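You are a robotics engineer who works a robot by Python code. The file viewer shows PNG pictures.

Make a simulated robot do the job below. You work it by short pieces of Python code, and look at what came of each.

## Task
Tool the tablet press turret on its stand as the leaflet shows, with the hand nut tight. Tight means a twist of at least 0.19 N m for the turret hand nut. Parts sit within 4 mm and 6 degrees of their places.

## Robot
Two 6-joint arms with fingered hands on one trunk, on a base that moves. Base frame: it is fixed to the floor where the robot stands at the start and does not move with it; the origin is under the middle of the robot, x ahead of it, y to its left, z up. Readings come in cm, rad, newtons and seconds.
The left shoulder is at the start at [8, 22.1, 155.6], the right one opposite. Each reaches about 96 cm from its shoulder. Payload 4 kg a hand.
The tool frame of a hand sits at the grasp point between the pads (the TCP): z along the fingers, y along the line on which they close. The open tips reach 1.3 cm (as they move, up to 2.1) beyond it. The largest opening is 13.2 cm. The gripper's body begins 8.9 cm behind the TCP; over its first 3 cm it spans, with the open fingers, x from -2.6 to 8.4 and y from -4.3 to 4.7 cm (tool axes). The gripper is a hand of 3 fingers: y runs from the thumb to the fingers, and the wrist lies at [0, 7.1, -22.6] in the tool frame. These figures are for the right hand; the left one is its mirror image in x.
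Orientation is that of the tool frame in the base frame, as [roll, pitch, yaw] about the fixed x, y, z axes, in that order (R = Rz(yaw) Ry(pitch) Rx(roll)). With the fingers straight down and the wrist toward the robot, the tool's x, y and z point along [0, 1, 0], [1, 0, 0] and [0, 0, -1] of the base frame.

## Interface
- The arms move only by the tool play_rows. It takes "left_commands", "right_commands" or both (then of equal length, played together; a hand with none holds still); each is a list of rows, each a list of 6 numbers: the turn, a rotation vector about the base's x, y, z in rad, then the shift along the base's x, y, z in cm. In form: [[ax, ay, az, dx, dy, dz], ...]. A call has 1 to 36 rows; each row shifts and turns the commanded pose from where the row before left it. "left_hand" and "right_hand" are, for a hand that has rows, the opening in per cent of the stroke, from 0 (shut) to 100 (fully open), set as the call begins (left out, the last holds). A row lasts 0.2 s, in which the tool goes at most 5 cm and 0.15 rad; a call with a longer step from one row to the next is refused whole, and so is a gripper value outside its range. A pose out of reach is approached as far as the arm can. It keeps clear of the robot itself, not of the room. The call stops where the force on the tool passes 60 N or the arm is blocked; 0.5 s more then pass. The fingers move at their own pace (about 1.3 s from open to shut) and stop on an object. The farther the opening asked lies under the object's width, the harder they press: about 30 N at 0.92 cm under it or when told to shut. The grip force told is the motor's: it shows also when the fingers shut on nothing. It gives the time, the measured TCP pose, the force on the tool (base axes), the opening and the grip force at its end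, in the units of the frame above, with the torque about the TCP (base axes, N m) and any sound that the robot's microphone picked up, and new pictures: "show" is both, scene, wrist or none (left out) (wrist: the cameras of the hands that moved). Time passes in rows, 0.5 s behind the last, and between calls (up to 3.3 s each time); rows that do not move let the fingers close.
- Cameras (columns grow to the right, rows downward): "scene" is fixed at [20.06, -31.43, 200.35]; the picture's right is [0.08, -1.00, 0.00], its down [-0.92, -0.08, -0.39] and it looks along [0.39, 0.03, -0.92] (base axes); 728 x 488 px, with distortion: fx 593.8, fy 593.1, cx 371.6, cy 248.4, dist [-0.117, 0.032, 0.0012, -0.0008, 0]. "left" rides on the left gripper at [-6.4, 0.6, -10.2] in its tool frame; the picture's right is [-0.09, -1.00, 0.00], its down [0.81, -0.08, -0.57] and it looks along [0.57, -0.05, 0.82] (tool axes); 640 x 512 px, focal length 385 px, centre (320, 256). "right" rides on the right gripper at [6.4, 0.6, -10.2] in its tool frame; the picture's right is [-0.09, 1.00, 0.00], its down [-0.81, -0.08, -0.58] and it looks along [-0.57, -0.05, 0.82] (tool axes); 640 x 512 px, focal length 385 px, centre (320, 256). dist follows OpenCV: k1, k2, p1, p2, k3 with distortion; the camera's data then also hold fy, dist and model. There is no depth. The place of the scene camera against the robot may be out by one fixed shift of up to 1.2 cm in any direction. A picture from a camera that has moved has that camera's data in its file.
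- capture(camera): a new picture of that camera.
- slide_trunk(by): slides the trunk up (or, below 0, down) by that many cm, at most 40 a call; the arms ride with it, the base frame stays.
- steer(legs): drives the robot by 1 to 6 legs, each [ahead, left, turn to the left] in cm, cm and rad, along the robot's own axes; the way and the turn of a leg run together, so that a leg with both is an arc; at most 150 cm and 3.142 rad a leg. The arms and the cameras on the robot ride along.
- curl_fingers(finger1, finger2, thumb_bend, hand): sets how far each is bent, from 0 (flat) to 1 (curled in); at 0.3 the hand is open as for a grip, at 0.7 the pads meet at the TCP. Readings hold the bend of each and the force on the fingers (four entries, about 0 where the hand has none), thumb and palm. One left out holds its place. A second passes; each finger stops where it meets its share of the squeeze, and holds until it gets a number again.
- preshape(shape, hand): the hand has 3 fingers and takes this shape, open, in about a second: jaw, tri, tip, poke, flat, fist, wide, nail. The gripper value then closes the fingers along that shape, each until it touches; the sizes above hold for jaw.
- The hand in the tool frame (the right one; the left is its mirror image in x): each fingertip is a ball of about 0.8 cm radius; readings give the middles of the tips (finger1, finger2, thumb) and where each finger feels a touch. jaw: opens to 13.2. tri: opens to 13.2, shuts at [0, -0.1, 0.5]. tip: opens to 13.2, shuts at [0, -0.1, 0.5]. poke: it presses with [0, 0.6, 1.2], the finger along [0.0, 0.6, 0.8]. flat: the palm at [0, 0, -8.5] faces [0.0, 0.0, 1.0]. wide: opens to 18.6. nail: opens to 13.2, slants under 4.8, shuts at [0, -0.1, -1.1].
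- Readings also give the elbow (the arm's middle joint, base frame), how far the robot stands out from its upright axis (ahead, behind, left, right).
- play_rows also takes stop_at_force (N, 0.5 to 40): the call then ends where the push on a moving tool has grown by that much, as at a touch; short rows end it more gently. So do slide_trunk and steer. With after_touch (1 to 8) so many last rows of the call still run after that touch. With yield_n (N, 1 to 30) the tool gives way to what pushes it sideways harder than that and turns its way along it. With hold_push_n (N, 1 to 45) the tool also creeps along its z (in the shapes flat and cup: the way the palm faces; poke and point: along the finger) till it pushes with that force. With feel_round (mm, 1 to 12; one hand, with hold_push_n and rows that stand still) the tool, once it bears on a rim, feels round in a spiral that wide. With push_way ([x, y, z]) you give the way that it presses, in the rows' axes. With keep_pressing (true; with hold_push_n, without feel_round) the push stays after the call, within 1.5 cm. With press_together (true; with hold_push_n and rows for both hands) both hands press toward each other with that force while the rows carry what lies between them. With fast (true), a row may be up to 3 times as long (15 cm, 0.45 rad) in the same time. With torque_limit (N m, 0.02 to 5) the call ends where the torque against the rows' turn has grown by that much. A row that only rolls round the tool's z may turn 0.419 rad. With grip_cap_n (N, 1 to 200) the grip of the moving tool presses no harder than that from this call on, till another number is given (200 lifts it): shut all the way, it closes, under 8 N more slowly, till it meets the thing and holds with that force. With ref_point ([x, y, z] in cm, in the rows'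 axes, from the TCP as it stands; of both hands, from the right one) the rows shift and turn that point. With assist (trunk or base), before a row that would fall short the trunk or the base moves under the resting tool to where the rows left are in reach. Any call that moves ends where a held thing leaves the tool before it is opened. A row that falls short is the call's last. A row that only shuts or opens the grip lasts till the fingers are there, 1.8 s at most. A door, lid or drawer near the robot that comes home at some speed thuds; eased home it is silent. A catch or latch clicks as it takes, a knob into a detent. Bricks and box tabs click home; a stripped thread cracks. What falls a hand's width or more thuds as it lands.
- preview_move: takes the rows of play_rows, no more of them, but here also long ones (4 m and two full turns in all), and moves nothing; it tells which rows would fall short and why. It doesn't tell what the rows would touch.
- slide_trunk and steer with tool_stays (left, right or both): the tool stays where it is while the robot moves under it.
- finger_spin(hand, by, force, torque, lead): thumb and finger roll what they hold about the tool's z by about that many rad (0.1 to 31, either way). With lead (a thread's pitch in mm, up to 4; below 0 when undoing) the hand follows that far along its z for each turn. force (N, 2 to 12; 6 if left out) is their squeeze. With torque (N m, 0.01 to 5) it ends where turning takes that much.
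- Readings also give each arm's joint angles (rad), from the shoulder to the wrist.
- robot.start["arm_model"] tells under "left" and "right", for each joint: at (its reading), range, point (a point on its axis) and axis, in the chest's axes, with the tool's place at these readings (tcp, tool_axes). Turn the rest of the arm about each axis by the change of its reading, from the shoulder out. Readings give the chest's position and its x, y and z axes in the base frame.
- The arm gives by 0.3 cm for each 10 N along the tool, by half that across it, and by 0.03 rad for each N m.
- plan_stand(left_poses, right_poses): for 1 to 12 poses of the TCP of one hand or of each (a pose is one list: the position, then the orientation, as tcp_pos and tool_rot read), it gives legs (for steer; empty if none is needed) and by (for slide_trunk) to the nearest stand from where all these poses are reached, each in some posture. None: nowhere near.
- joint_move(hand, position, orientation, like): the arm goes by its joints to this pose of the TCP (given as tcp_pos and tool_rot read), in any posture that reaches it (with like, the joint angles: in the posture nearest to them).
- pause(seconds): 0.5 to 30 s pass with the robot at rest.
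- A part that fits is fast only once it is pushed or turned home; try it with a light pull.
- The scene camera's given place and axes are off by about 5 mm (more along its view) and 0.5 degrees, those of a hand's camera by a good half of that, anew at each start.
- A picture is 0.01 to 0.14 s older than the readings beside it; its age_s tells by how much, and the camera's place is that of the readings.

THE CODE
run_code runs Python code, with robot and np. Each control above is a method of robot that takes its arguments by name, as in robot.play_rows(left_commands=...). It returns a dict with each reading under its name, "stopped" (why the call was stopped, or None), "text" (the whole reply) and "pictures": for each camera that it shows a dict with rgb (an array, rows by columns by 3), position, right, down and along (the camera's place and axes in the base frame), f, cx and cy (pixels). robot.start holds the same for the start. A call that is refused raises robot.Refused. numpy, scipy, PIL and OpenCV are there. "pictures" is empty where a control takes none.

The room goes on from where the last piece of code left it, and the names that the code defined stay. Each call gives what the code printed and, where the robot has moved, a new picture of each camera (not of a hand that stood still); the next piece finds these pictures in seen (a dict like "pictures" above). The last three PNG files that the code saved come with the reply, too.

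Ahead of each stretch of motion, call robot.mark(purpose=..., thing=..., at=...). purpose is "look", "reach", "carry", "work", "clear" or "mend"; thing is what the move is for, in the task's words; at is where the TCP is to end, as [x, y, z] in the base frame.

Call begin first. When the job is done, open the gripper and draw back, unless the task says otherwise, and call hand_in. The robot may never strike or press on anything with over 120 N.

Request:
begin()

```text
The code runs in /workdir/runs/start0.
clock: 0.0
left_tcp_pos: [56.41, -6.31, 98.54]
left_tool_rot: [-3.14, -0.002, 1.571]
left_wrist_force: [-0.3, 0.0, -0.1]
left_wrist_torque: [0.02, -0.02, 0.02]
left_opening: 13.2
left_grip_force: 0.1
left_shape: jaw
left_bend: [0.3, 0.3, 0.3]
left_finger forces: [0.1, 0.0, 0.1, 0.0, 0.0, 0.0]
left_fingertips: [[-1.2, 7.38, 0.51], [1.22, 7.4, 0.56], [0.0, -7.44, 0.36]]
left_joint angles: [-0.471, 0.782, 0.0, 0.597, 0.326, -1.998, 0.511]
left_elbow: [33.8, 8.94, 131.67]
right_tcp_pos: [21.55, -62.42, 94.02]
right_tool_rot: [-3.139, -0.001, 1.571]
right_wrist_force: [-0.5, -0.1, 0.3]
right_wrist_torque: [0.01, 0.02, -0.01]
right_opening: 13.18
right_grip_force: 0.1
right_shape: jaw
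right_bend: [0.3, 0.3, 0.3]
right_finger forces: [0.0, 0.0, 0.0, 0.0, 0.1, 0.1]
right_fingertips: [[1.19, 7.42, 0.49], [-1.15, 7.44, 0.43], [-0.01, -7.55, 0.35]]
right_joint angles: [1.103, 0.187, 0.0, 1.419, -0.649, -1.892, -1.223]
right_elbow: [12.9, -31.5, 119.21]
trunk travel left (down, up): [-80.8, 3.2]
robot x, y, heading: [0.06, -0.28, -0.002]
stands out: [70.0, 29.0, 31.4, 67.5]
chest position: [0.31, -0.35, 155.48]
chest axes: [[1.0, 0.0, -0.0023], [0.0, 1.0, 0.0017], [0.0023, -0.0017, 1.0]]
at 0 s; pictures: scene, right, left
```

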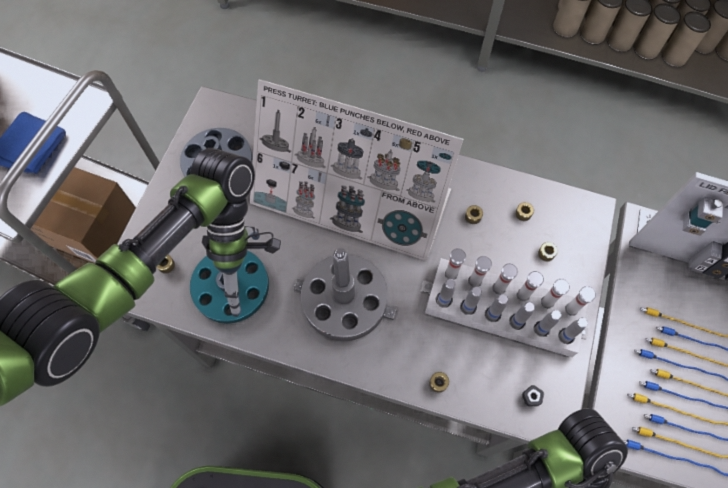

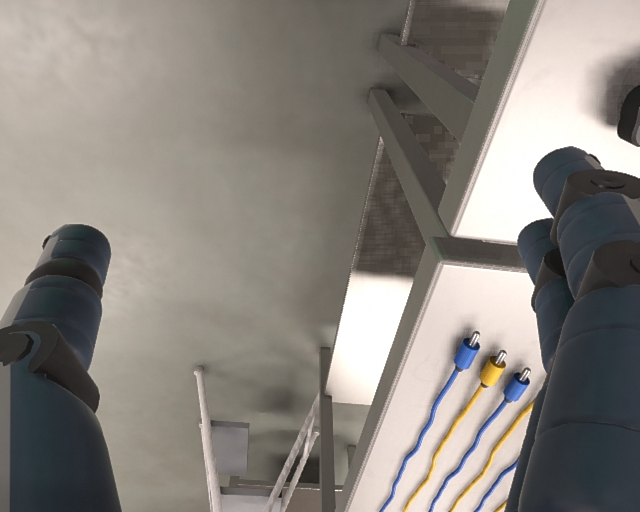

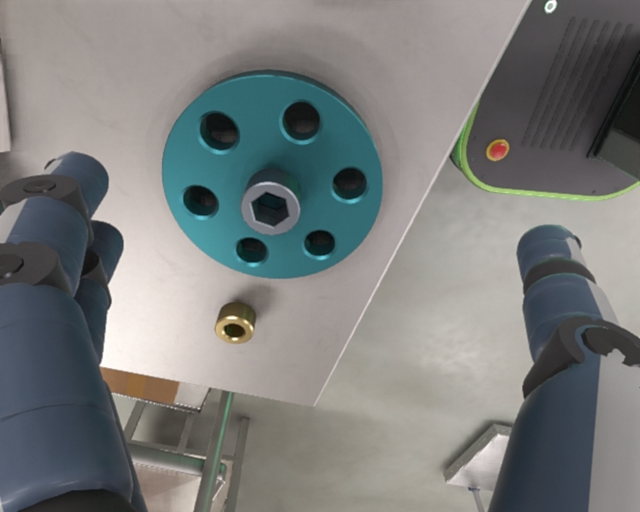

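```python
from PIL import Image
import numpy as np, cv2
print(robot.start.keys())
for k,v in robot.start['pictures'].items():
    print(k,{a:(b if a!='rgb' else b.shape) for a,b in v.items()})
print(robot.start['arm_model'])
def crop(img,box,s,name):
    im=Image.fromarray(img).crop(box)
    im=im.resize((int(im.width*s),int(im.height*s)),Image.LANCZOS)
    im.save(name)
sc=robot.start['pictures']['scene']['rgb']
crop(sc,(240,70,480,270),6,'a.png')
crop(sc,(400,180,640,430),5,'b.png')
crop(sc,(140,110,410,350),5,'c.png')
```

```text
dict_keys(['stopped', 'text', 'clock', 'left_tcp_pos', 'left_tool_rot', 'left_wrist_force', 'left_wrist_torque', 'left_opening', 'left_grip_force', 'left_shape', 'left_bend', 'left_finger forces', 'left_fingertips', 'left_joint angles', 'left_elbow', 'right_tcp_pos', 'right_tool_rot', 'right_wrist_force', 'right_wrist_torque', 'right_opening', 'right_grip_force', 'right_shape', 'right_bend', 'right_finger forces', 'right_fingertips', 'right_joint angles', 'right_elbow', 'trunk travel left (down, up)', 'robot x, y, heading', 'stands out', 'chest position', 'chest axes', 'pictures', 'arm_model'])
scene {'position': array([ 20.06, -31.43, 200.35]), 'right': array([ 0.0836, -0.9965,  0.    ]), 'down': array([-0.9178, -0.077 , -0.3895]), 'along': array([ 0.3881,  0.0326, -0.921 ]), 'f': 593.8, 'cx': 371.6, 'cy': 248.4, 'fy': 593.1, 'dist': array([-0.117 ,  0.032 ,  0.0012, -0.0008,  0.    ]), 'model': 'radial', 'age_s': 0.088, 'rgb': (488, 728, 3)}
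right {'position': array([ 21.89, -56.08, 104.29]), 'right': array([ 0.9956, -0.0942, -0.0013]), 'down': array([-0.0763, -0.8154,  0.5739]), 'along': array([-0.0551, -0.5712, -0.819 ]), 'f': 385.3, 'cx': 320.0, 'cy': 256.0, 'age_s': 0.046, 'rgb': (512, 640, 3)}
left {'position': array([ 56.77, -12.75, 108.84]), 'right': array([-0.9957, -0.0923, -0.    ]), 'down': array([-0.0754,  0.8132,  0.577 ]), 'along': array([-0.0532,  0.5746, -0.8167]), 'f': 385.3, 'cx': 320.0, 'cy': 256.0, 'age_s': 0.018, 'rgb': (512, 640, 3)}
{'left': {'at': [-0.47124, 0.78121, 0.0, 0.59743, 0.3262, -1.9984, 0.51138], 'range': [[-1.8675, 1.8675], [-1.15192, 2.16421], [0.0, 0.0], [0.03491, 2.56563], [-2.86234, 2.86234], [-2.00713, 2.00713], [-3.00197, 3.00197]], 'point': [[7.61, 22.37, 10.35], [7.64, 22.35, -0.01], [14.71, 18.74, -7.97], [33.62, 9.1, -23.88], [42.56, 4.54, -29.66], [62.91, -5.84, -34.04], [58.43, -5.85, -39.42]], 'axis': [[-0.0023, 0.0017, 1.0], [-0.4541, -0.891, 0.0005], [0.0, 0.0, 0.0], [-0.4541, -0.891, 0.0005], [-0.875, 0.446, 0.1882], [-0.3763, -0.8712, 0.3152], [0.64, 0.0016, 0.7683]], 'slides': [False, False, False, False, False, False, False], 'tcp': [55.92, -5.89, -56.63], 'tool_axes': [[0.0003, 1.0, -0.0023], [1.0, -0.0003, 0.0036], [0.0036, -0.0023, -1.0]]}, 'right': {'at': [1.10305, 0.18745, 0.0, 1.41895, -0.64856, -1.89229, -1.22313], 'range': [[-1.8675, 1.8675], [-1.15192, 2.16421], [0.0, 0.0], [0.03491, 2.56563], [-2.86234, 2.86234], [-2.00713, 2.00713], [-3.00197, 3.00197]], 'point': [[7.61, -21.8, 10.43], [7.64, -21.82, 0.07], [8.61, -23.71, -10.98], [12.55, -31.44, -36.04], [17.55, -41.33, -39.41], [28.03, -62.07, -38.53], [23.55, -62.09, -43.91]], 'axis': [[0.0023, -0.0017, -1.0], [-0.8926, -0.4508, -0.0013], [0.0, 0.0, 0.0], [-0.8926, -0.4508, -0.0013], [0.4505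, -0.892, 0.0381], [-0.7225, -0.3391, 0.6025], [-0.64, -0.0018, -0.7684]], 'slides': [False, False, False, False, False, False, False], 'tcp': [21.04, -62.13, -61.11], 'tool_axes': [[0.0001, 1.0, -0.0024], [1.0, -0.0001, 0.0037], [0.0037, -0.0024, -1.0]]}}
at 0 s; pictures: a.png, b.png, c.png
```

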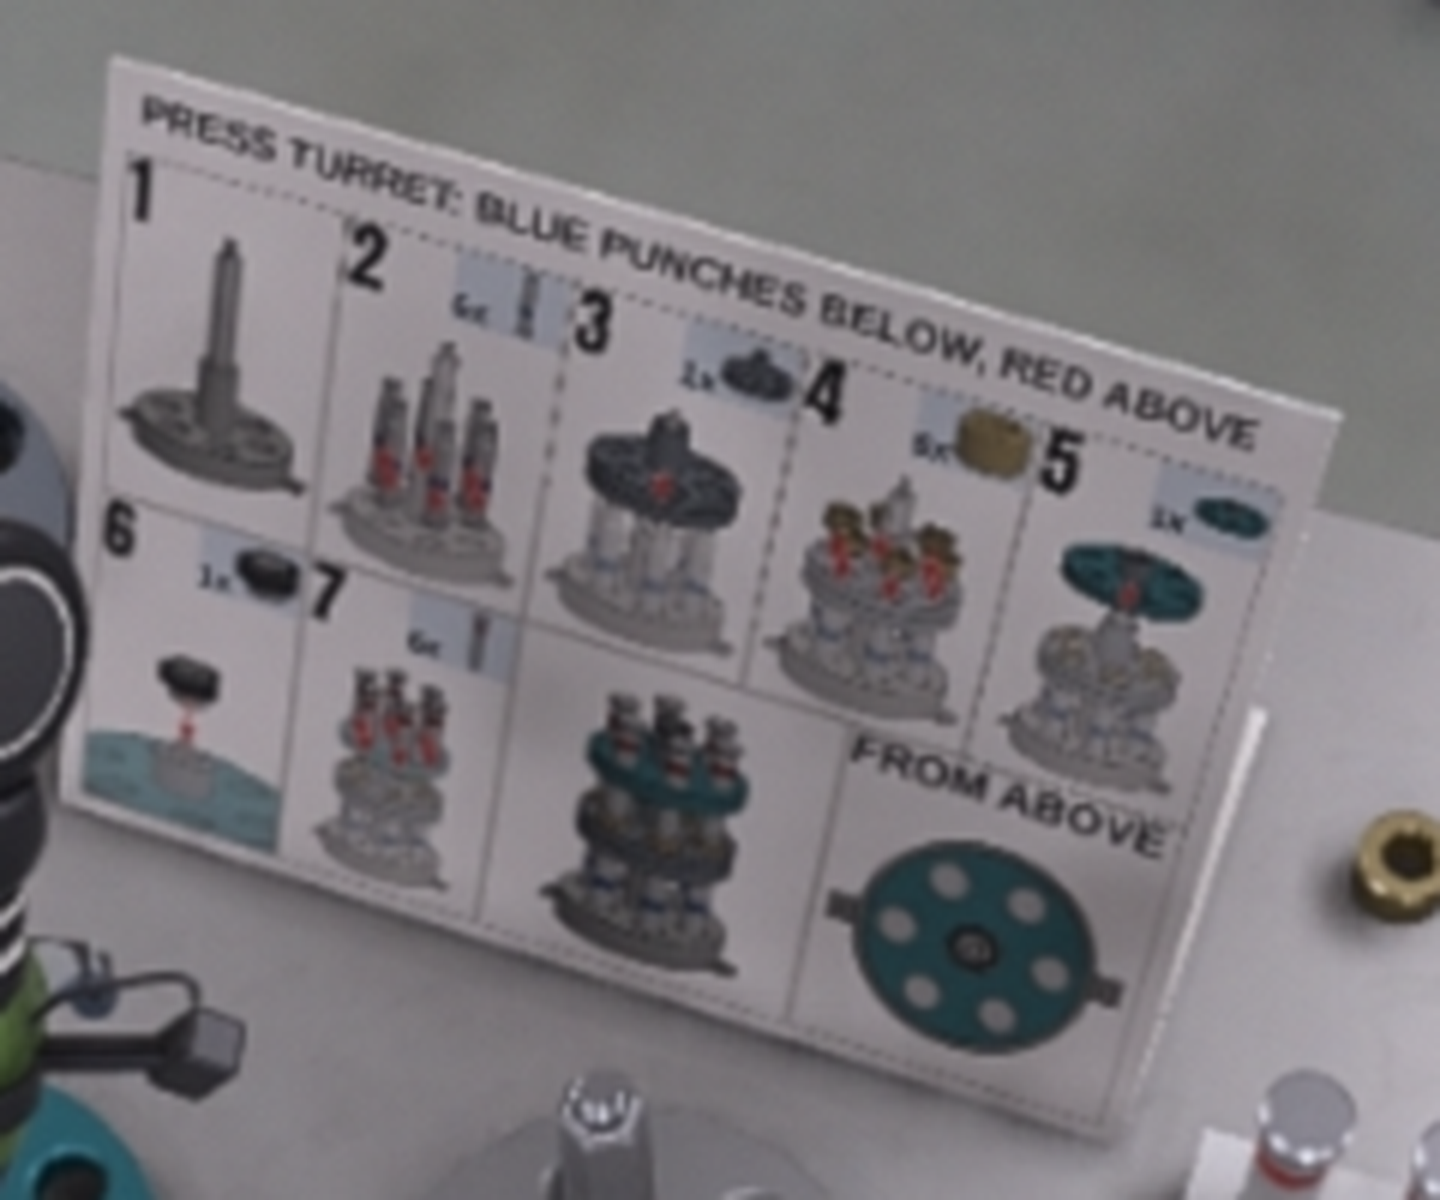

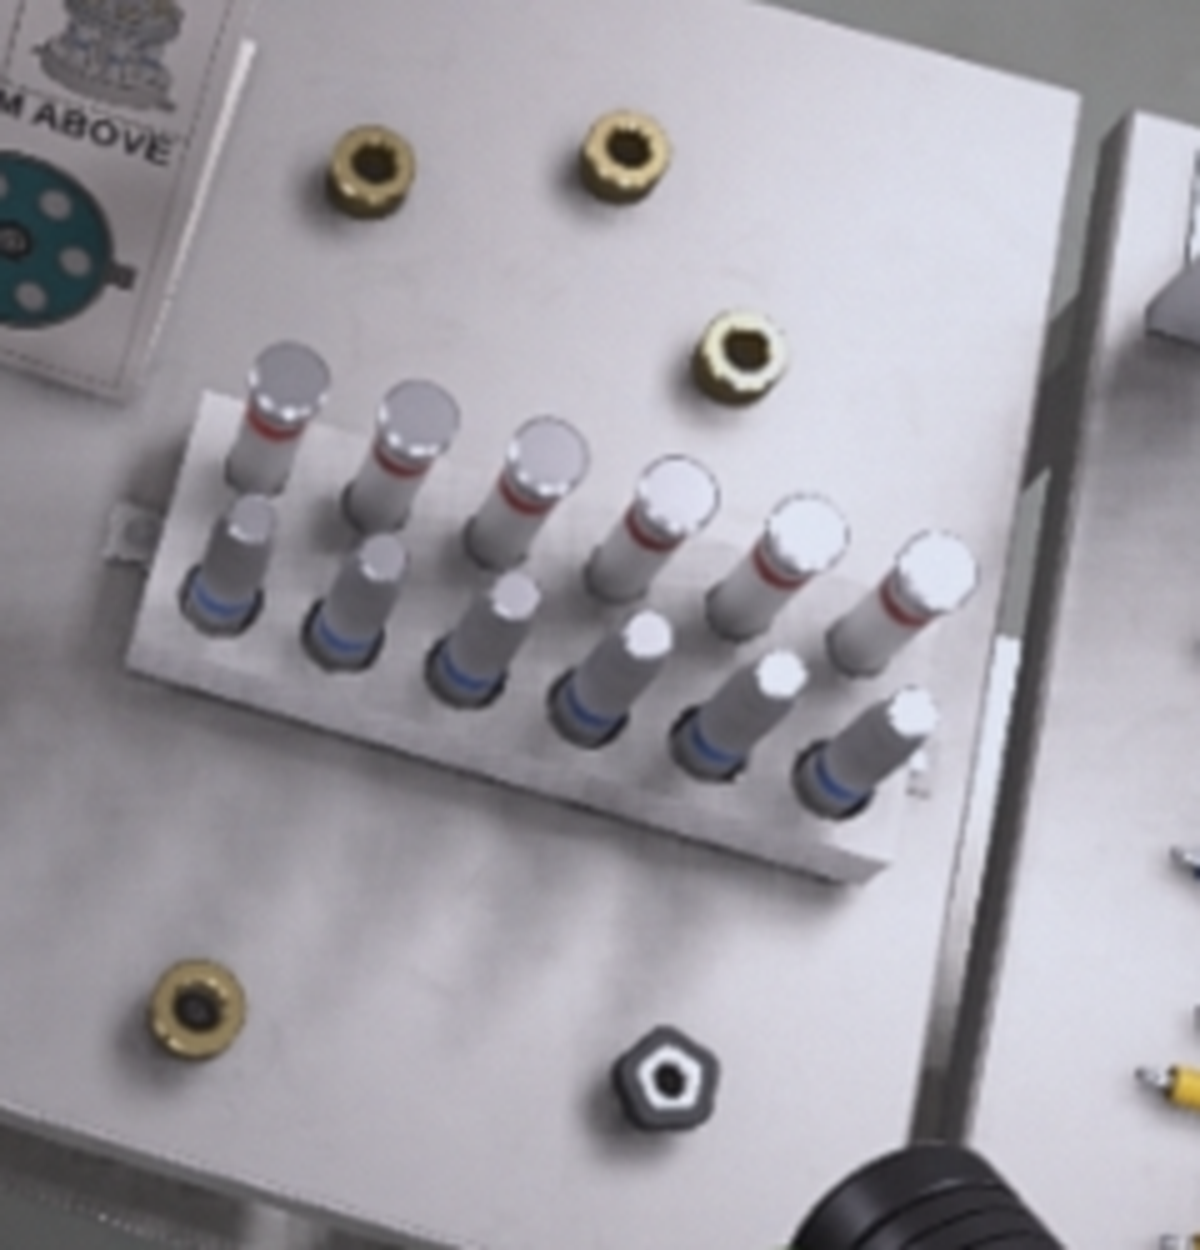

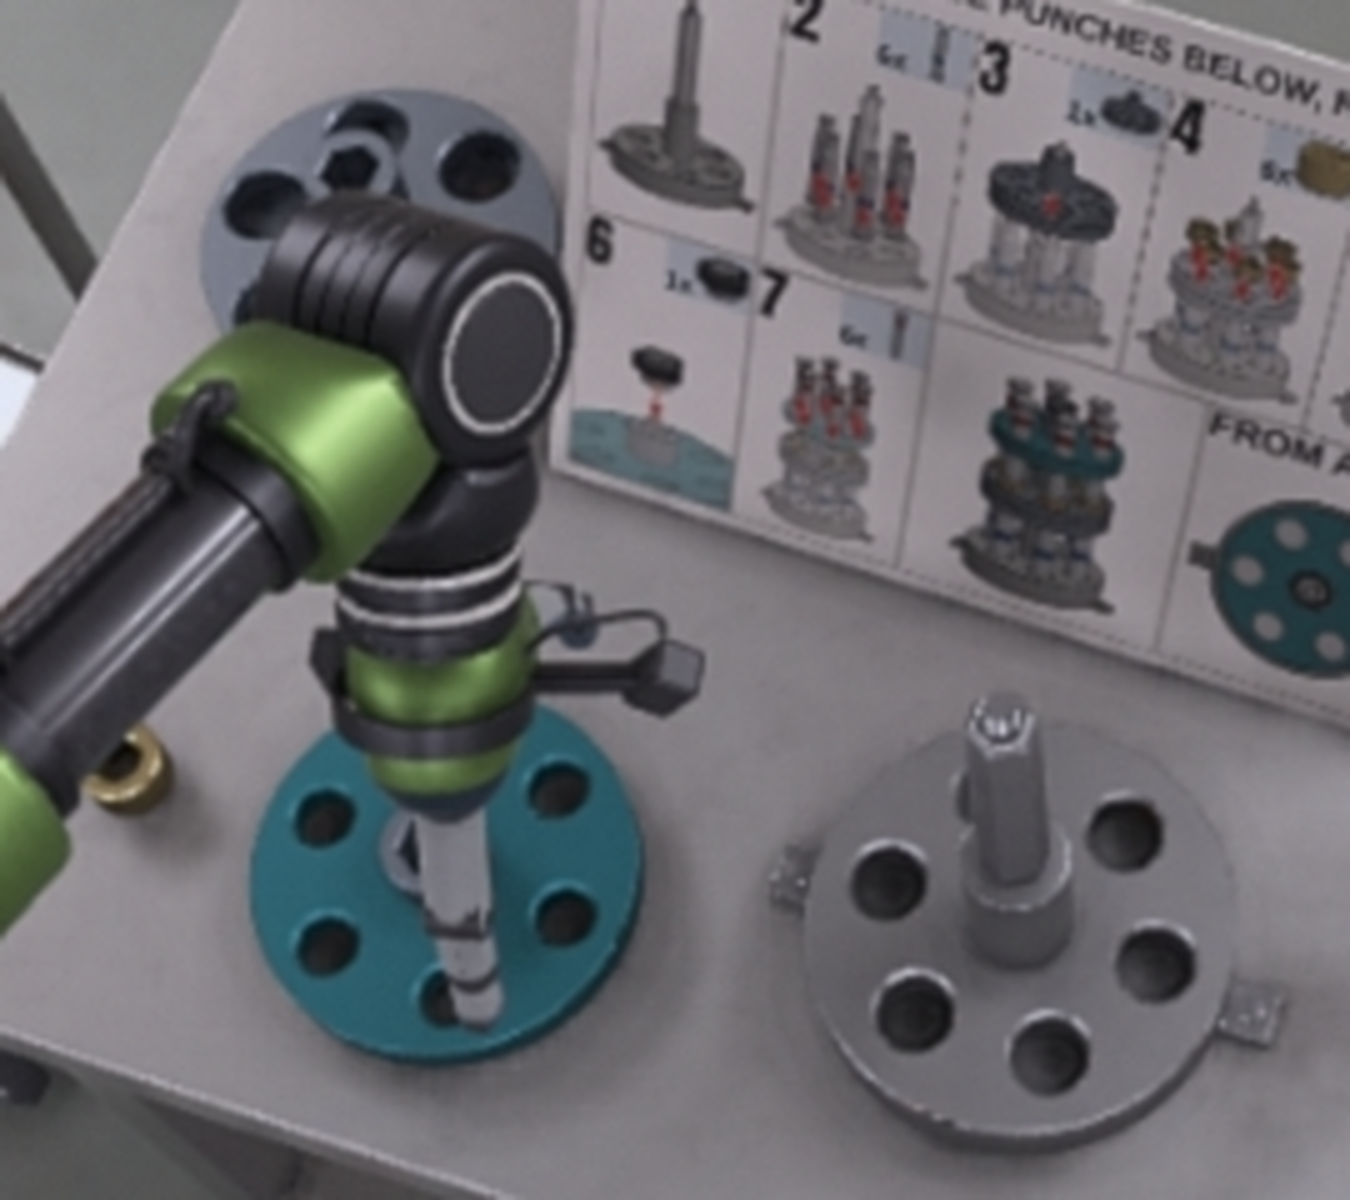

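```python
from scipy.spatial.transform import Rotation as Rot
from scipy.optimize import least_squares
import copy
np.set_printoptions(precision=3,suppress=True,linewidth=160)
def Kof(c): return np.array([[c['f'],0,c['cx']],[0,c.get('fy',c['f']),c['cy']],[0,0,1.]])
def Rof(c): return np.array([c['right'],c['down'],c['along']],float)
def ray(c,px):
    px=np.array(px,float).reshape(-1,1,2)
    d=c.get('dist',None)
    if d is None: d=np.zeros(5)
    n=cv2.undistortPointsIter(px,Kof(c),np.array(d,float),None,None,(3,100,1e-10)).reshape(-1,2)
    v=np.c_[n,np.ones(len(n))]@Rof(c)
    v/=np.linalg.norm(v,axis=1)[:,None]
    return v if len(v)>1 else v[0]
def proj(c,P):
    P=np.array(P,float).reshape(-1,3)
    q=(P-c['position'])@Rof(c).T
    d=c.get('dist',None)
    if d is None: d=np.zeros(5)
    p,_=cv2.projectPoints(q,np.zeros(3),np.zeros(3),Kof(c),np.array(d,float))
    p=p.reshape(-1,2)
    return p if len(p)>1 else p[0]
def onz(c,px,z):
    v=np.atleast_2d(ray(c,px)); t=(z-c['position'][2])/v[:,2]
    P=c['position']+v*t[:,None]
    return P if len(P)>1 else P[0]
def tri(obs):
    A=np.zeros((3,3));b=np.zeros(3)
    for c,px in obs:
        v=ray(c,px);M=np.eye(3)-np.outer(v,v);A+=M;b+=M@c['position']
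    P=np.linalg.solve(A,b)
    return P,[np.round(proj(c,P)-np.array(px),1) for c,px in obs]
def cap(cam,n=1):
    ims=[]
    for i in range(n):
        r=robot.capture(camera=cam); c=r['pictures'][cam]; ims.append(c['rgb'].astype(float))
    c=dict(c); c['rgb']=np.clip(np.mean(ims,0)+.5,0,255).astype(np.uint8)
    return c
def zoom(c,box,s,name,pts=None,lines=None,gamma=1.0,grid=True):
    img=c['rgb'] if isinstance(c,dict) else c
    x0,y0,x1,y1=box
    im=cv2.resize(img[y0:y1,x0:x1],None,fx=s,fy=s,interpolation=cv2.INTER_CUBIC)
    if gamma!=1: im=(255*(im/255.)**gamma).astype(np.uint8)
    im=np.ascontiguousarray(im)
    T=lambda p:(int(round(((p[0]-x0+.5)*s-.5)*16)),int(round(((p[1]-y0+.5)*s-.5)*16)))
    if grid:
        st=10 if s>=5 else (20 if s>=3 else 50)
        for x in range((x0//st+1)*st,x1,st):
            X=T((x,0))[0]//16; cv2.line(im,(X,0),(X,8),(255,255,0),1); cv2.putText(im,str(x),(X-12,20),0,.38,(255,255,0),1)
        for y in range((y0//st+1)*st,y1,st):
            Y=T((0,y))[1]//16; cv2.line(im,(0,Y),(8,Y),(255,255,0),1); cv2.putText(im,str(y),(10,Y+4),0,.38,(255,255,0),1)
    if pts is not None:
        for p in np.atleast_2d(pts): cv2.circle(im,T(p),40,(255,0,255),-1,cv2.LINE_AA,4)
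    if lines is not None:
        for L in lines:
            cv2.polylines(im,[np.array([T(p) for p in L],np.int32)],False,(0,255,0),1,cv2.LINE_AA,4)
    Image.fromarray(im).save(name)
S0=cap('scene',12); L0=cap('left',6); R0=cap('right',6)
zoom(S0,(245,75,470,265),7,'a.png',grid=False)
zoom(L0,(150,50,400,360),4,'b.png')
zoom(S0,(145,230,410,350),6,'c.png')
```

```text
at 0 s; pictures: a.png, b.png, c.png
```

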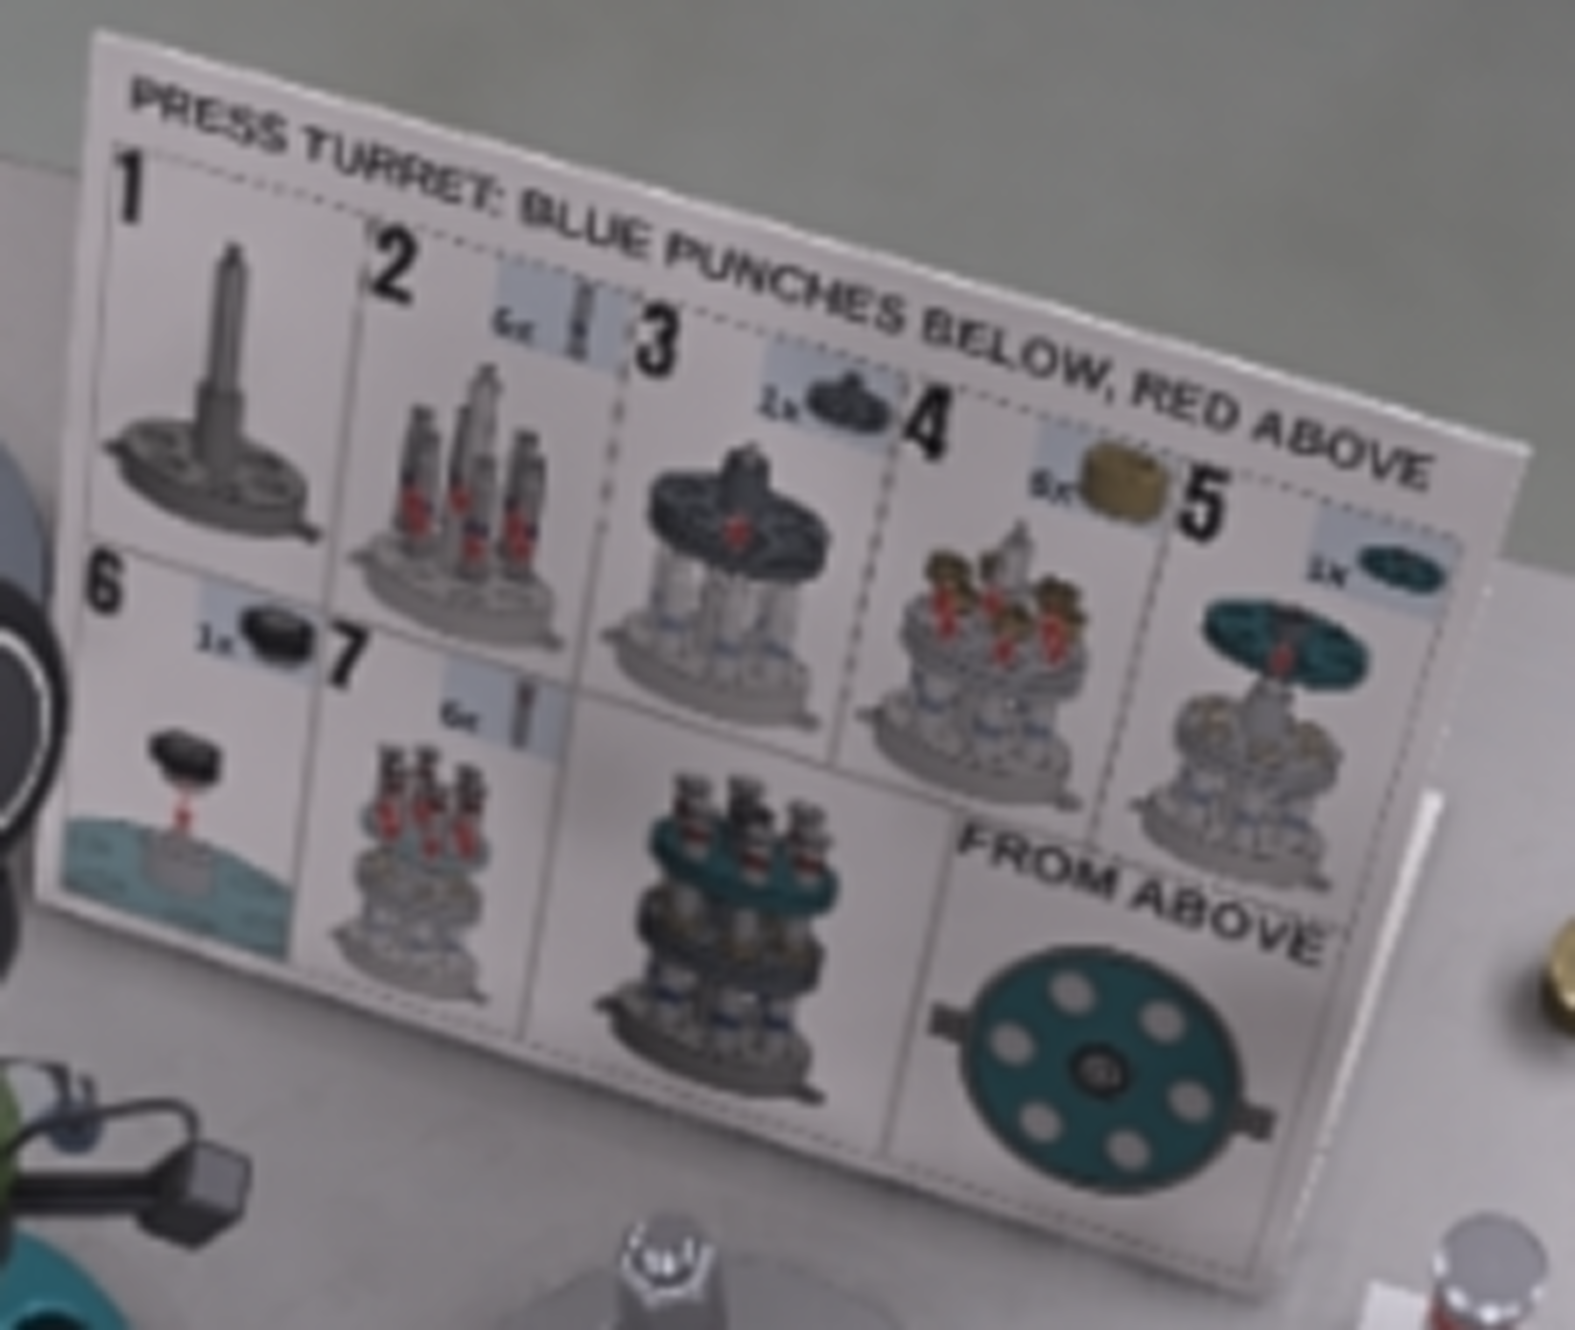

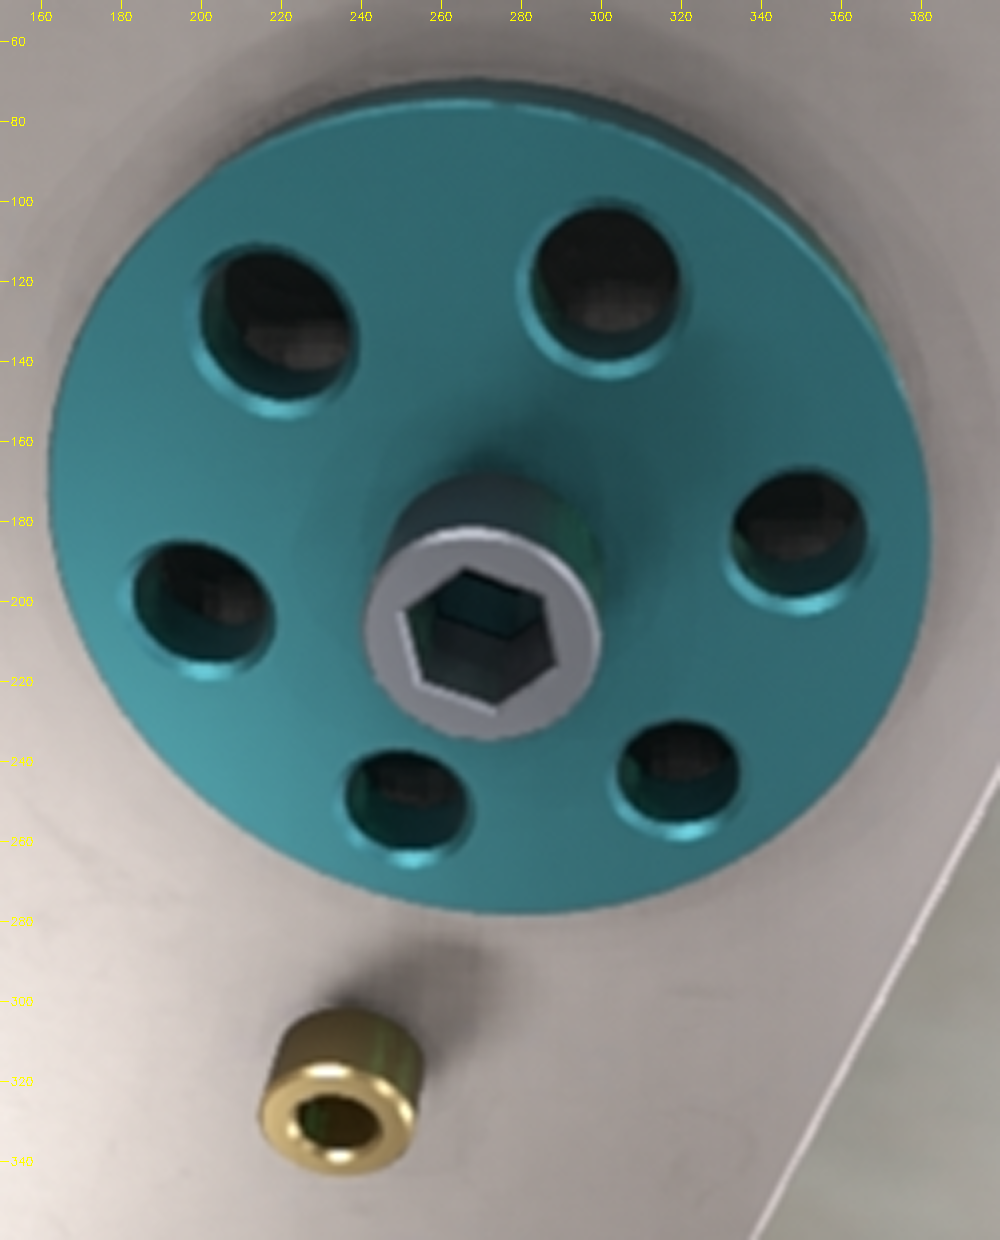

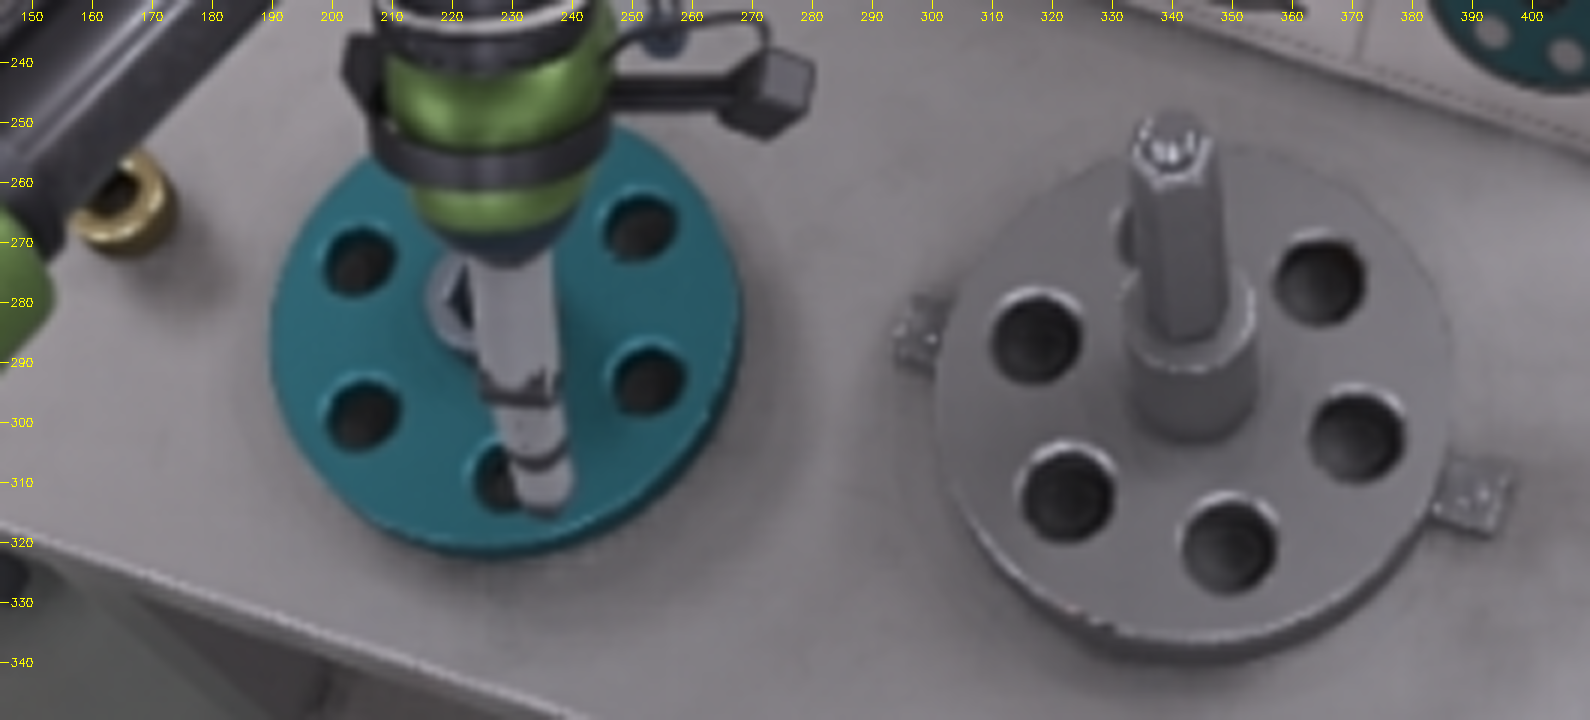

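```python
pairs=[((218.5,132),(251.3,267.7)),((301,121.5),(252.5,293)),((319.5,244),(205,298.7)),((251.5,251),(204.5,273)),((234.3,329.7),(164.2,262))]
for l,s in pairs: print(tri([(L0,l),(S0,s)]))
zoom(R0,(400,150,640,430),4,'a.png')
zoom(S0,(540,380,728,488),7,'b.png')
zoom(S0,(415,190,625,415),6,'c.png')
```

```text
(array([64.664, -1.313, 76.905]), [array([-5.1,  7.8]), array([2.5, 2.3])])
(array([57.515, -3.952, 81.74 ]), [array([-3. , 13.3]), array([4.1, 1.4])])
(array([55.511,  6.778, 80.214]), [array([-5.6,  6. ]), array([2.2, 2.7])])
(array([61.775,  8.708, 78.935]), [array([-5. ,  3.1]), array([0.9, 2.3])])
(array([63.365, 18.078, 80.025]), [array([-3. ,  1.2]), array([0.2, 1.5])])
at 0 s; pictures: a.png, b.png, c.png
```

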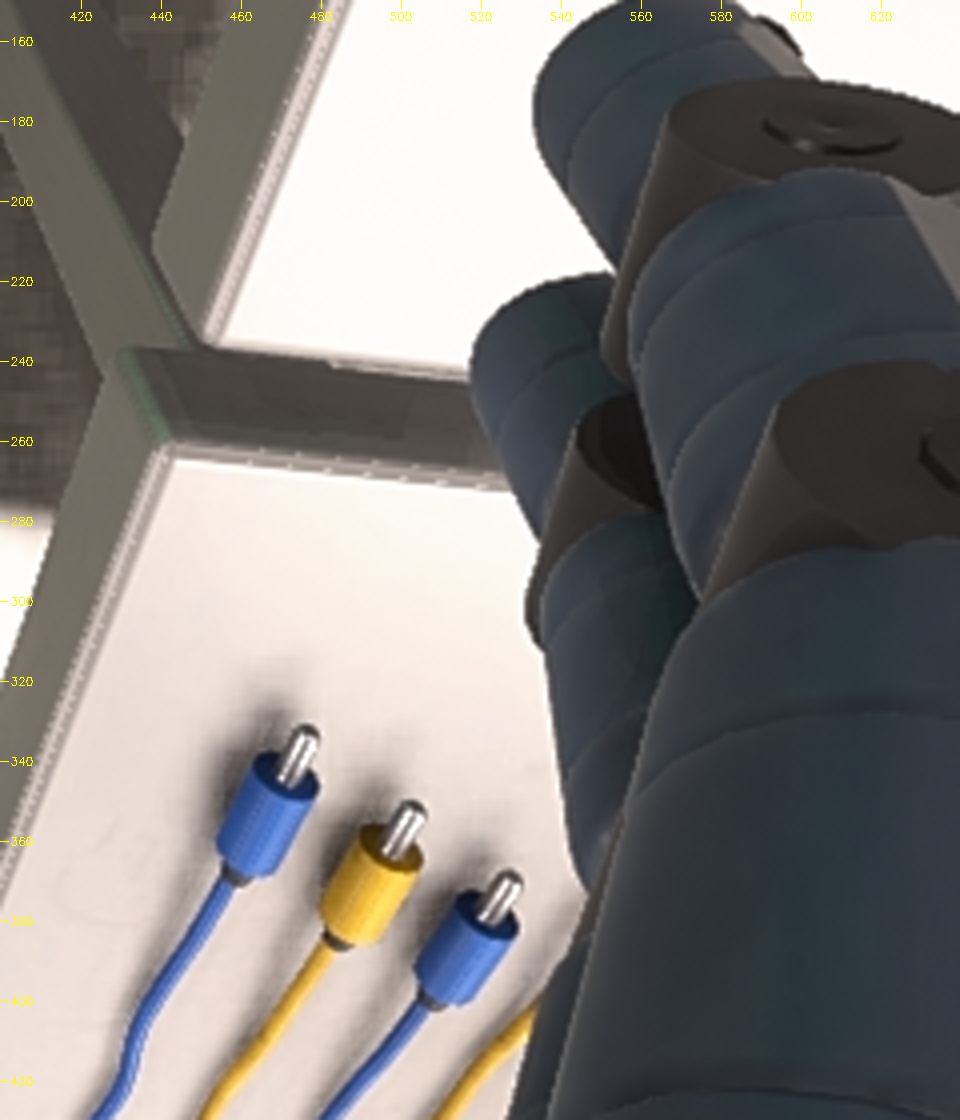

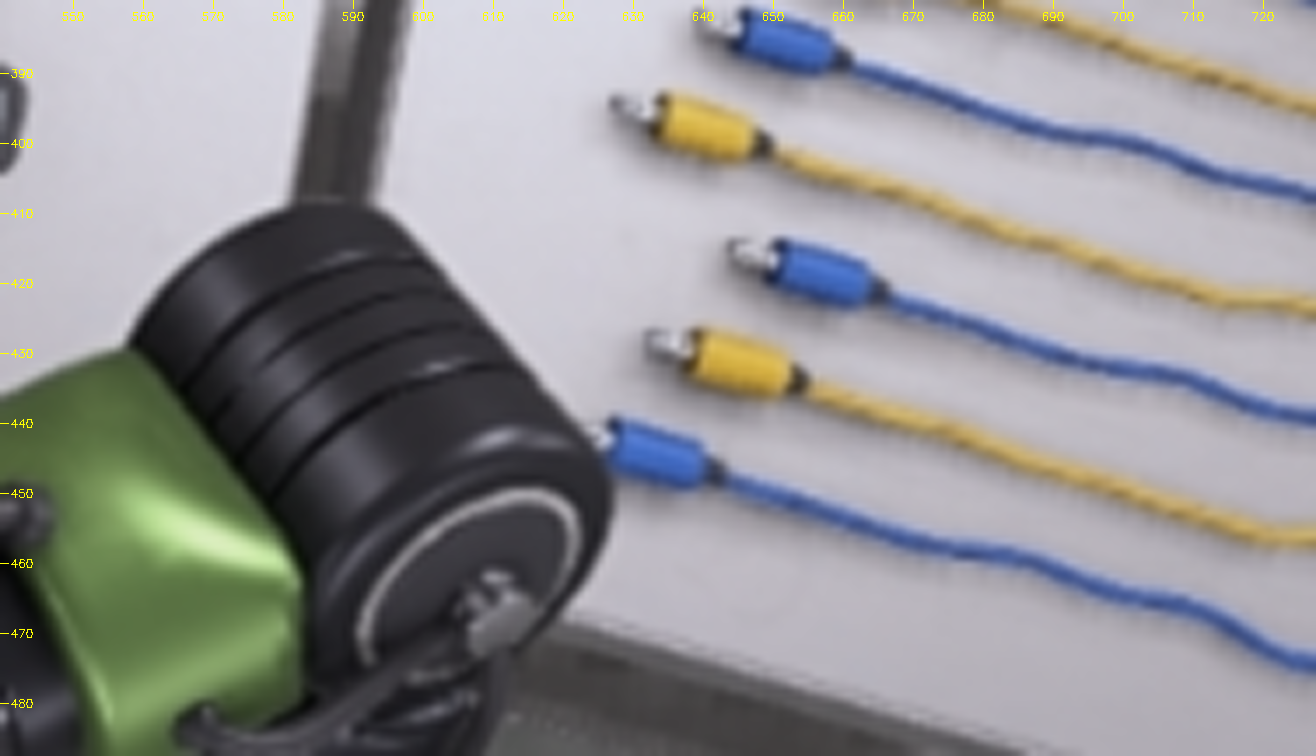

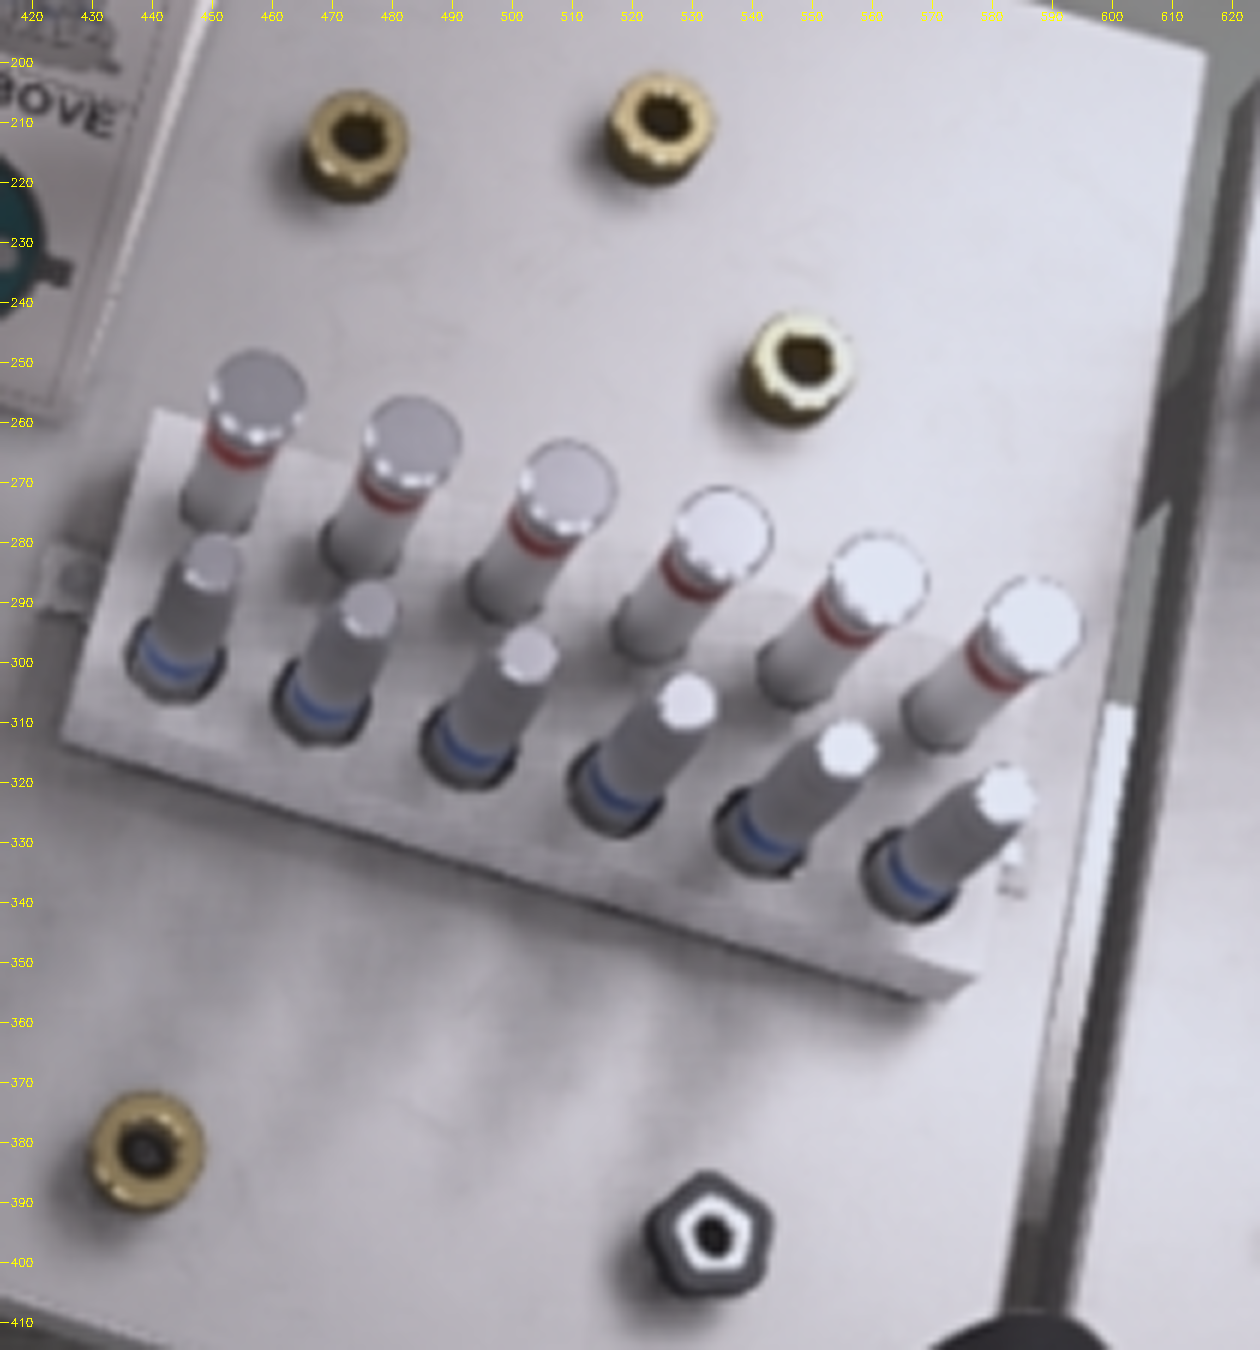

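```python
Lh=[(218.5,132),(301,121.5),(350,184.5),(319.5,244),(251.5,251),(200,201.5)]
for z in [76,77,78,79,80,81,82]:
    a=onz(L0,Lh,z); b=onz(S0,[p[1] for p in pairs[:4]],z); a4=a[[0,1,3,4]]
    print(z,'L c',a.mean(0),'r',np.linalg.norm(a-a.mean(0),axis=1),'S r',np.linalg.norm(b-b.mean(0),axis=1).mean(),'off',(b-a4).mean(0))
pr=[((465,356),(635,444.5)),((492,372.5),(646,431.7)),((516,389),(657.5,418.5))]
for l,s in pr: print(tri([(R0,l),(S0,s)]))
for z in [76,77,78,79,80]:
    print(z,onz(R0,[p[0] for p in pr],z)-onz(S0,[p[1] for p in pr],z))
```

```text
76 L c [59.606  3.579 76.   ] r [7.143 7.127 7.15  7.131 7.127 7.111] S r 6.125382297029333 off [1.808 0.584 0.   ]
77 L c [59.52   3.082 77.   ] r [6.926 6.91  6.932 6.914 6.91  6.894] S r 6.076123090780604 off [1.562 0.795 0.   ]
78 L c [59.433  2.585 78.   ] r [6.708 6.693 6.714 6.697 6.693 6.677] S r 6.026863884531877 off [ 1.317  1.006 -0.   ]
79 L c [59.347  2.087 79.   ] r [6.491 6.476 6.497 6.48  6.476 6.461] S r 5.977604678283152 off [1.071 1.217 0.   ]
80 L c [59.261  1.59  80.   ] r [6.273 6.259 6.279 6.263 6.259 6.244] S r 5.928345472034421 off [0.825 1.428 0.   ]
81 L c [59.174  1.093 81.   ] r [6.056 6.042 6.061 6.046 6.042 6.028] S r 5.879086265785695 off [0.579 1.639 0.   ]
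82 L c [59.088  0.596 82.   ] r [5.838 5.825 5.844 5.828 5.825 5.811] S r 5.829827059536967 off [0.333 1.85  0.   ]
(array([ 32.067, -82.123,  82.712]), [array([ 6.9, -2.7]), array([1.4, 3. ])])
(array([ 34.683, -84.601,  82.611]), [array([ 6.6, -2.8]), array([1.6, 2.8])])
(array([ 37.36 , -87.298,  82.462]), [array([ 7.1, -3.1]), array([1.9, 3.1])])
76 [[ 1.209 -5.856  0.   ]
 [ 1.872 -6.445  0.   ]
 [ 2.317 -7.076  0.   ]]
77 [[ 0.869 -5.065 -0.   ]
 [ 1.434 -5.563  0.   ]
 [ 1.785 -6.098 -0.   ]]
78 [[ 0.529 -4.273 -0.   ]
 [ 0.995 -4.682  0.   ]
 [ 1.253 -5.12   0.   ]]
79 [[ 0.188 -3.481 -0.   ]
 [ 0.557 -3.8    0.   ]
 [ 0.721 -4.142  0.   ]]
80 [[-0.152 -2.69  -0.   ]
 [ 0.119 -2.918  0.   ]
 [ 0.188 -3.164  0.   ]]
at 0 s; pictures: none, as the robot has not moved
```

```python
off=np.array([0.5,1.6,0])
def sp(px,z): return onz(S0,px,z)-off
print('turret',sp((343.5,295),83))
print('t holes',sp([(317,286.3),(322.5,312),(349.5,320.7),(371,302.5),(364.7,276.5)],83))
for z in [94,96,98,100,102]: print('shaft top',z,sp((339.7,254),z))
print('blue holes',sp([(444,299.5),(468.3,306.3),(492.8,313.6),(517.3,321),(541.7,328.3),(566.3,335.6)],83))
for z in [88,89,90,91,92]: print('blue tops',z,sp([(450,283.5),(582,322.5)],z).ravel())
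print('red holes',sp([(450.5,273.3),(572,308.7)],83))
for z in [88,89,90,91,92]: print('red tops',z,sp([(457.5,255.5),(587,293.5)],z).ravel())
print('dies',sp([(474.5,213),(525.3,209.7),(548.7,250),(439.3,381.3),(164.2,262)],82.5))
print('nut',sp((533.6,395.6),82.5))
print('die table',sp((216,158),82.5))
print('table corners',sp([(201,87),(616,198),(122,313),(580,450)],80.5))
print('leaflet foot',sp([(250,204),(426,260)],80.5))
for z in [95,98,101,104]: print('leaflet top',z,sp([(258.5,79),(463,138)],z).ravel())
AM=robot.start['arm_model']
def fk(hand,q):
    m=AM[hand]; T=np.eye(4); pts=[]
    for i in range(7):
        p=np.array(m['point'][i]); pts.append(T[:3,:3]@p+T[:3,3])
        a=np.array(m['axis'][i])
        if np.linalg.norm(a)<.5: continue
        R=Rot.from_rotvec(a/np.linalg.norm(a)*(q[i]-m['at'][i])).as_matrix()
        M=np.eye(4);M[:3,:3]=R;M[:3,3]=p-R@p;T=T@M
    return T[:3,:3]@np.array(m['tcp'])+T[:3,3], T[:3,:3]@np.array(m['tool_axes']).T, np.array(pts)
print(fk('right',AM['right']['at']))
```

```text
turret [ 58.033 -23.938  83.   ]
t holes [[ 59.47  -18.217  83.   ]
 [ 54.004 -20.006  83.   ]
 [ 52.631 -25.72   83.   ]
 [ 56.885 -29.77   83.   ]
 [ 62.485 -27.967  83.   ]]
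shaft top 94 [ 62.683 -23.206  94.   ]
shaft top 96 [ 61.872 -23.391  96.   ]
shaft top 98 [ 61.061 -23.575  98.   ]
shaft top 100 [ 60.25 -23.76 100.  ]
shaft top 102 [ 59.44  -23.945 102.   ]
blue holes [[ 58.782 -44.817  83.   ]
 [ 57.712 -49.907  83.   ]
 [ 56.54  -55.019  83.   ]
 [ 55.348 -60.115  83.   ]
 [ 54.177 -65.178  83.   ]
 [ 53.009 -70.278  83.   ]]
blue tops 88 [ 60.585 -45.392  88.     54.499 -71.972  88.   ]
blue tops 89 [ 60.219 -45.282  89.     54.188 -71.626  89.   ]
blue tops 90 [ 59.854 -45.172  90.     53.877 -71.279  90.   ]
blue tops 91 [ 59.489 -45.062  91.     53.566 -70.933  91.   ]
blue tops 92 [ 59.124 -44.952  92.     53.255 -70.586  92.   ]
red holes [[ 64.707 -45.972  83.   ]
 [ 58.897 -71.707  83.   ]]
red tops 88 [ 66.802 -46.73   88.     60.688 -73.308  88.   ]
red tops 89 [ 66.382 -46.609  89.     60.322 -72.949  89.   ]
red tops 90 [ 65.961 -46.487  90.     59.956 -72.591  90.   ]
red tops 91 [ 65.541 -46.365  91.     59.59  -72.232  91.   ]
red tops 92 [ 65.12  -46.243  92.     59.223 -71.874  92.   ]
dies [[ 79.652 -50.918  82.5  ]
 [ 81.484 -62.335  82.5  ]
 [ 72.082 -67.303  82.5  ]
 [ 41.832 -44.622  82.5  ]
 [ 62.305  15.576  82.5  ]]
nut [ 40.378 -63.454  82.5  ]
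die table [89.024  9.175 82.5  ]
table corners [[110.708  17.904  80.5  ]
 [ 87.542 -84.364  80.5  ]
 [ 50.678  23.11   80.5  ]
 [ 30.657 -73.17   80.5  ]]
leaflet foot [[ 78.705  -0.296  80.5  ]
 [ 68.321 -40.814  80.5  ]]
leaflet top 95 [102.732  -0.785  95.     90.786 -46.392  95.   ]
leaflet top 98 [100.364  -1.703  98.     88.758 -46.012  98.   ]
leaflet top 101 [ 97.995  -2.622 101.     86.729 -45.631 101.   ]
leaflet top 104 [ 95.627  -3.54  104.     84.701 -45.251 104.   ]
(array([ 21.04, -62.13, -61.11]), array([[ 0.   ,  1.   ,  0.004],
       [ 1.   , -0.   , -0.002],
       [-0.002,  0.004, -1.   ]]), array([[  7.61, -21.8 ,  10.43],
       [  7.64, -21.82,   0.07],
       [  8.61, -23.71, -10.98],
       [ 12.55, -31.44, -36.04],
       [ 17.55, -41.33, -39.41],
       [ 28.03, -62.07, -38.53],
       [ 23.55, -62.09, -43.91]]))
at 0 s; pictures: none, as the robot has not moved
```

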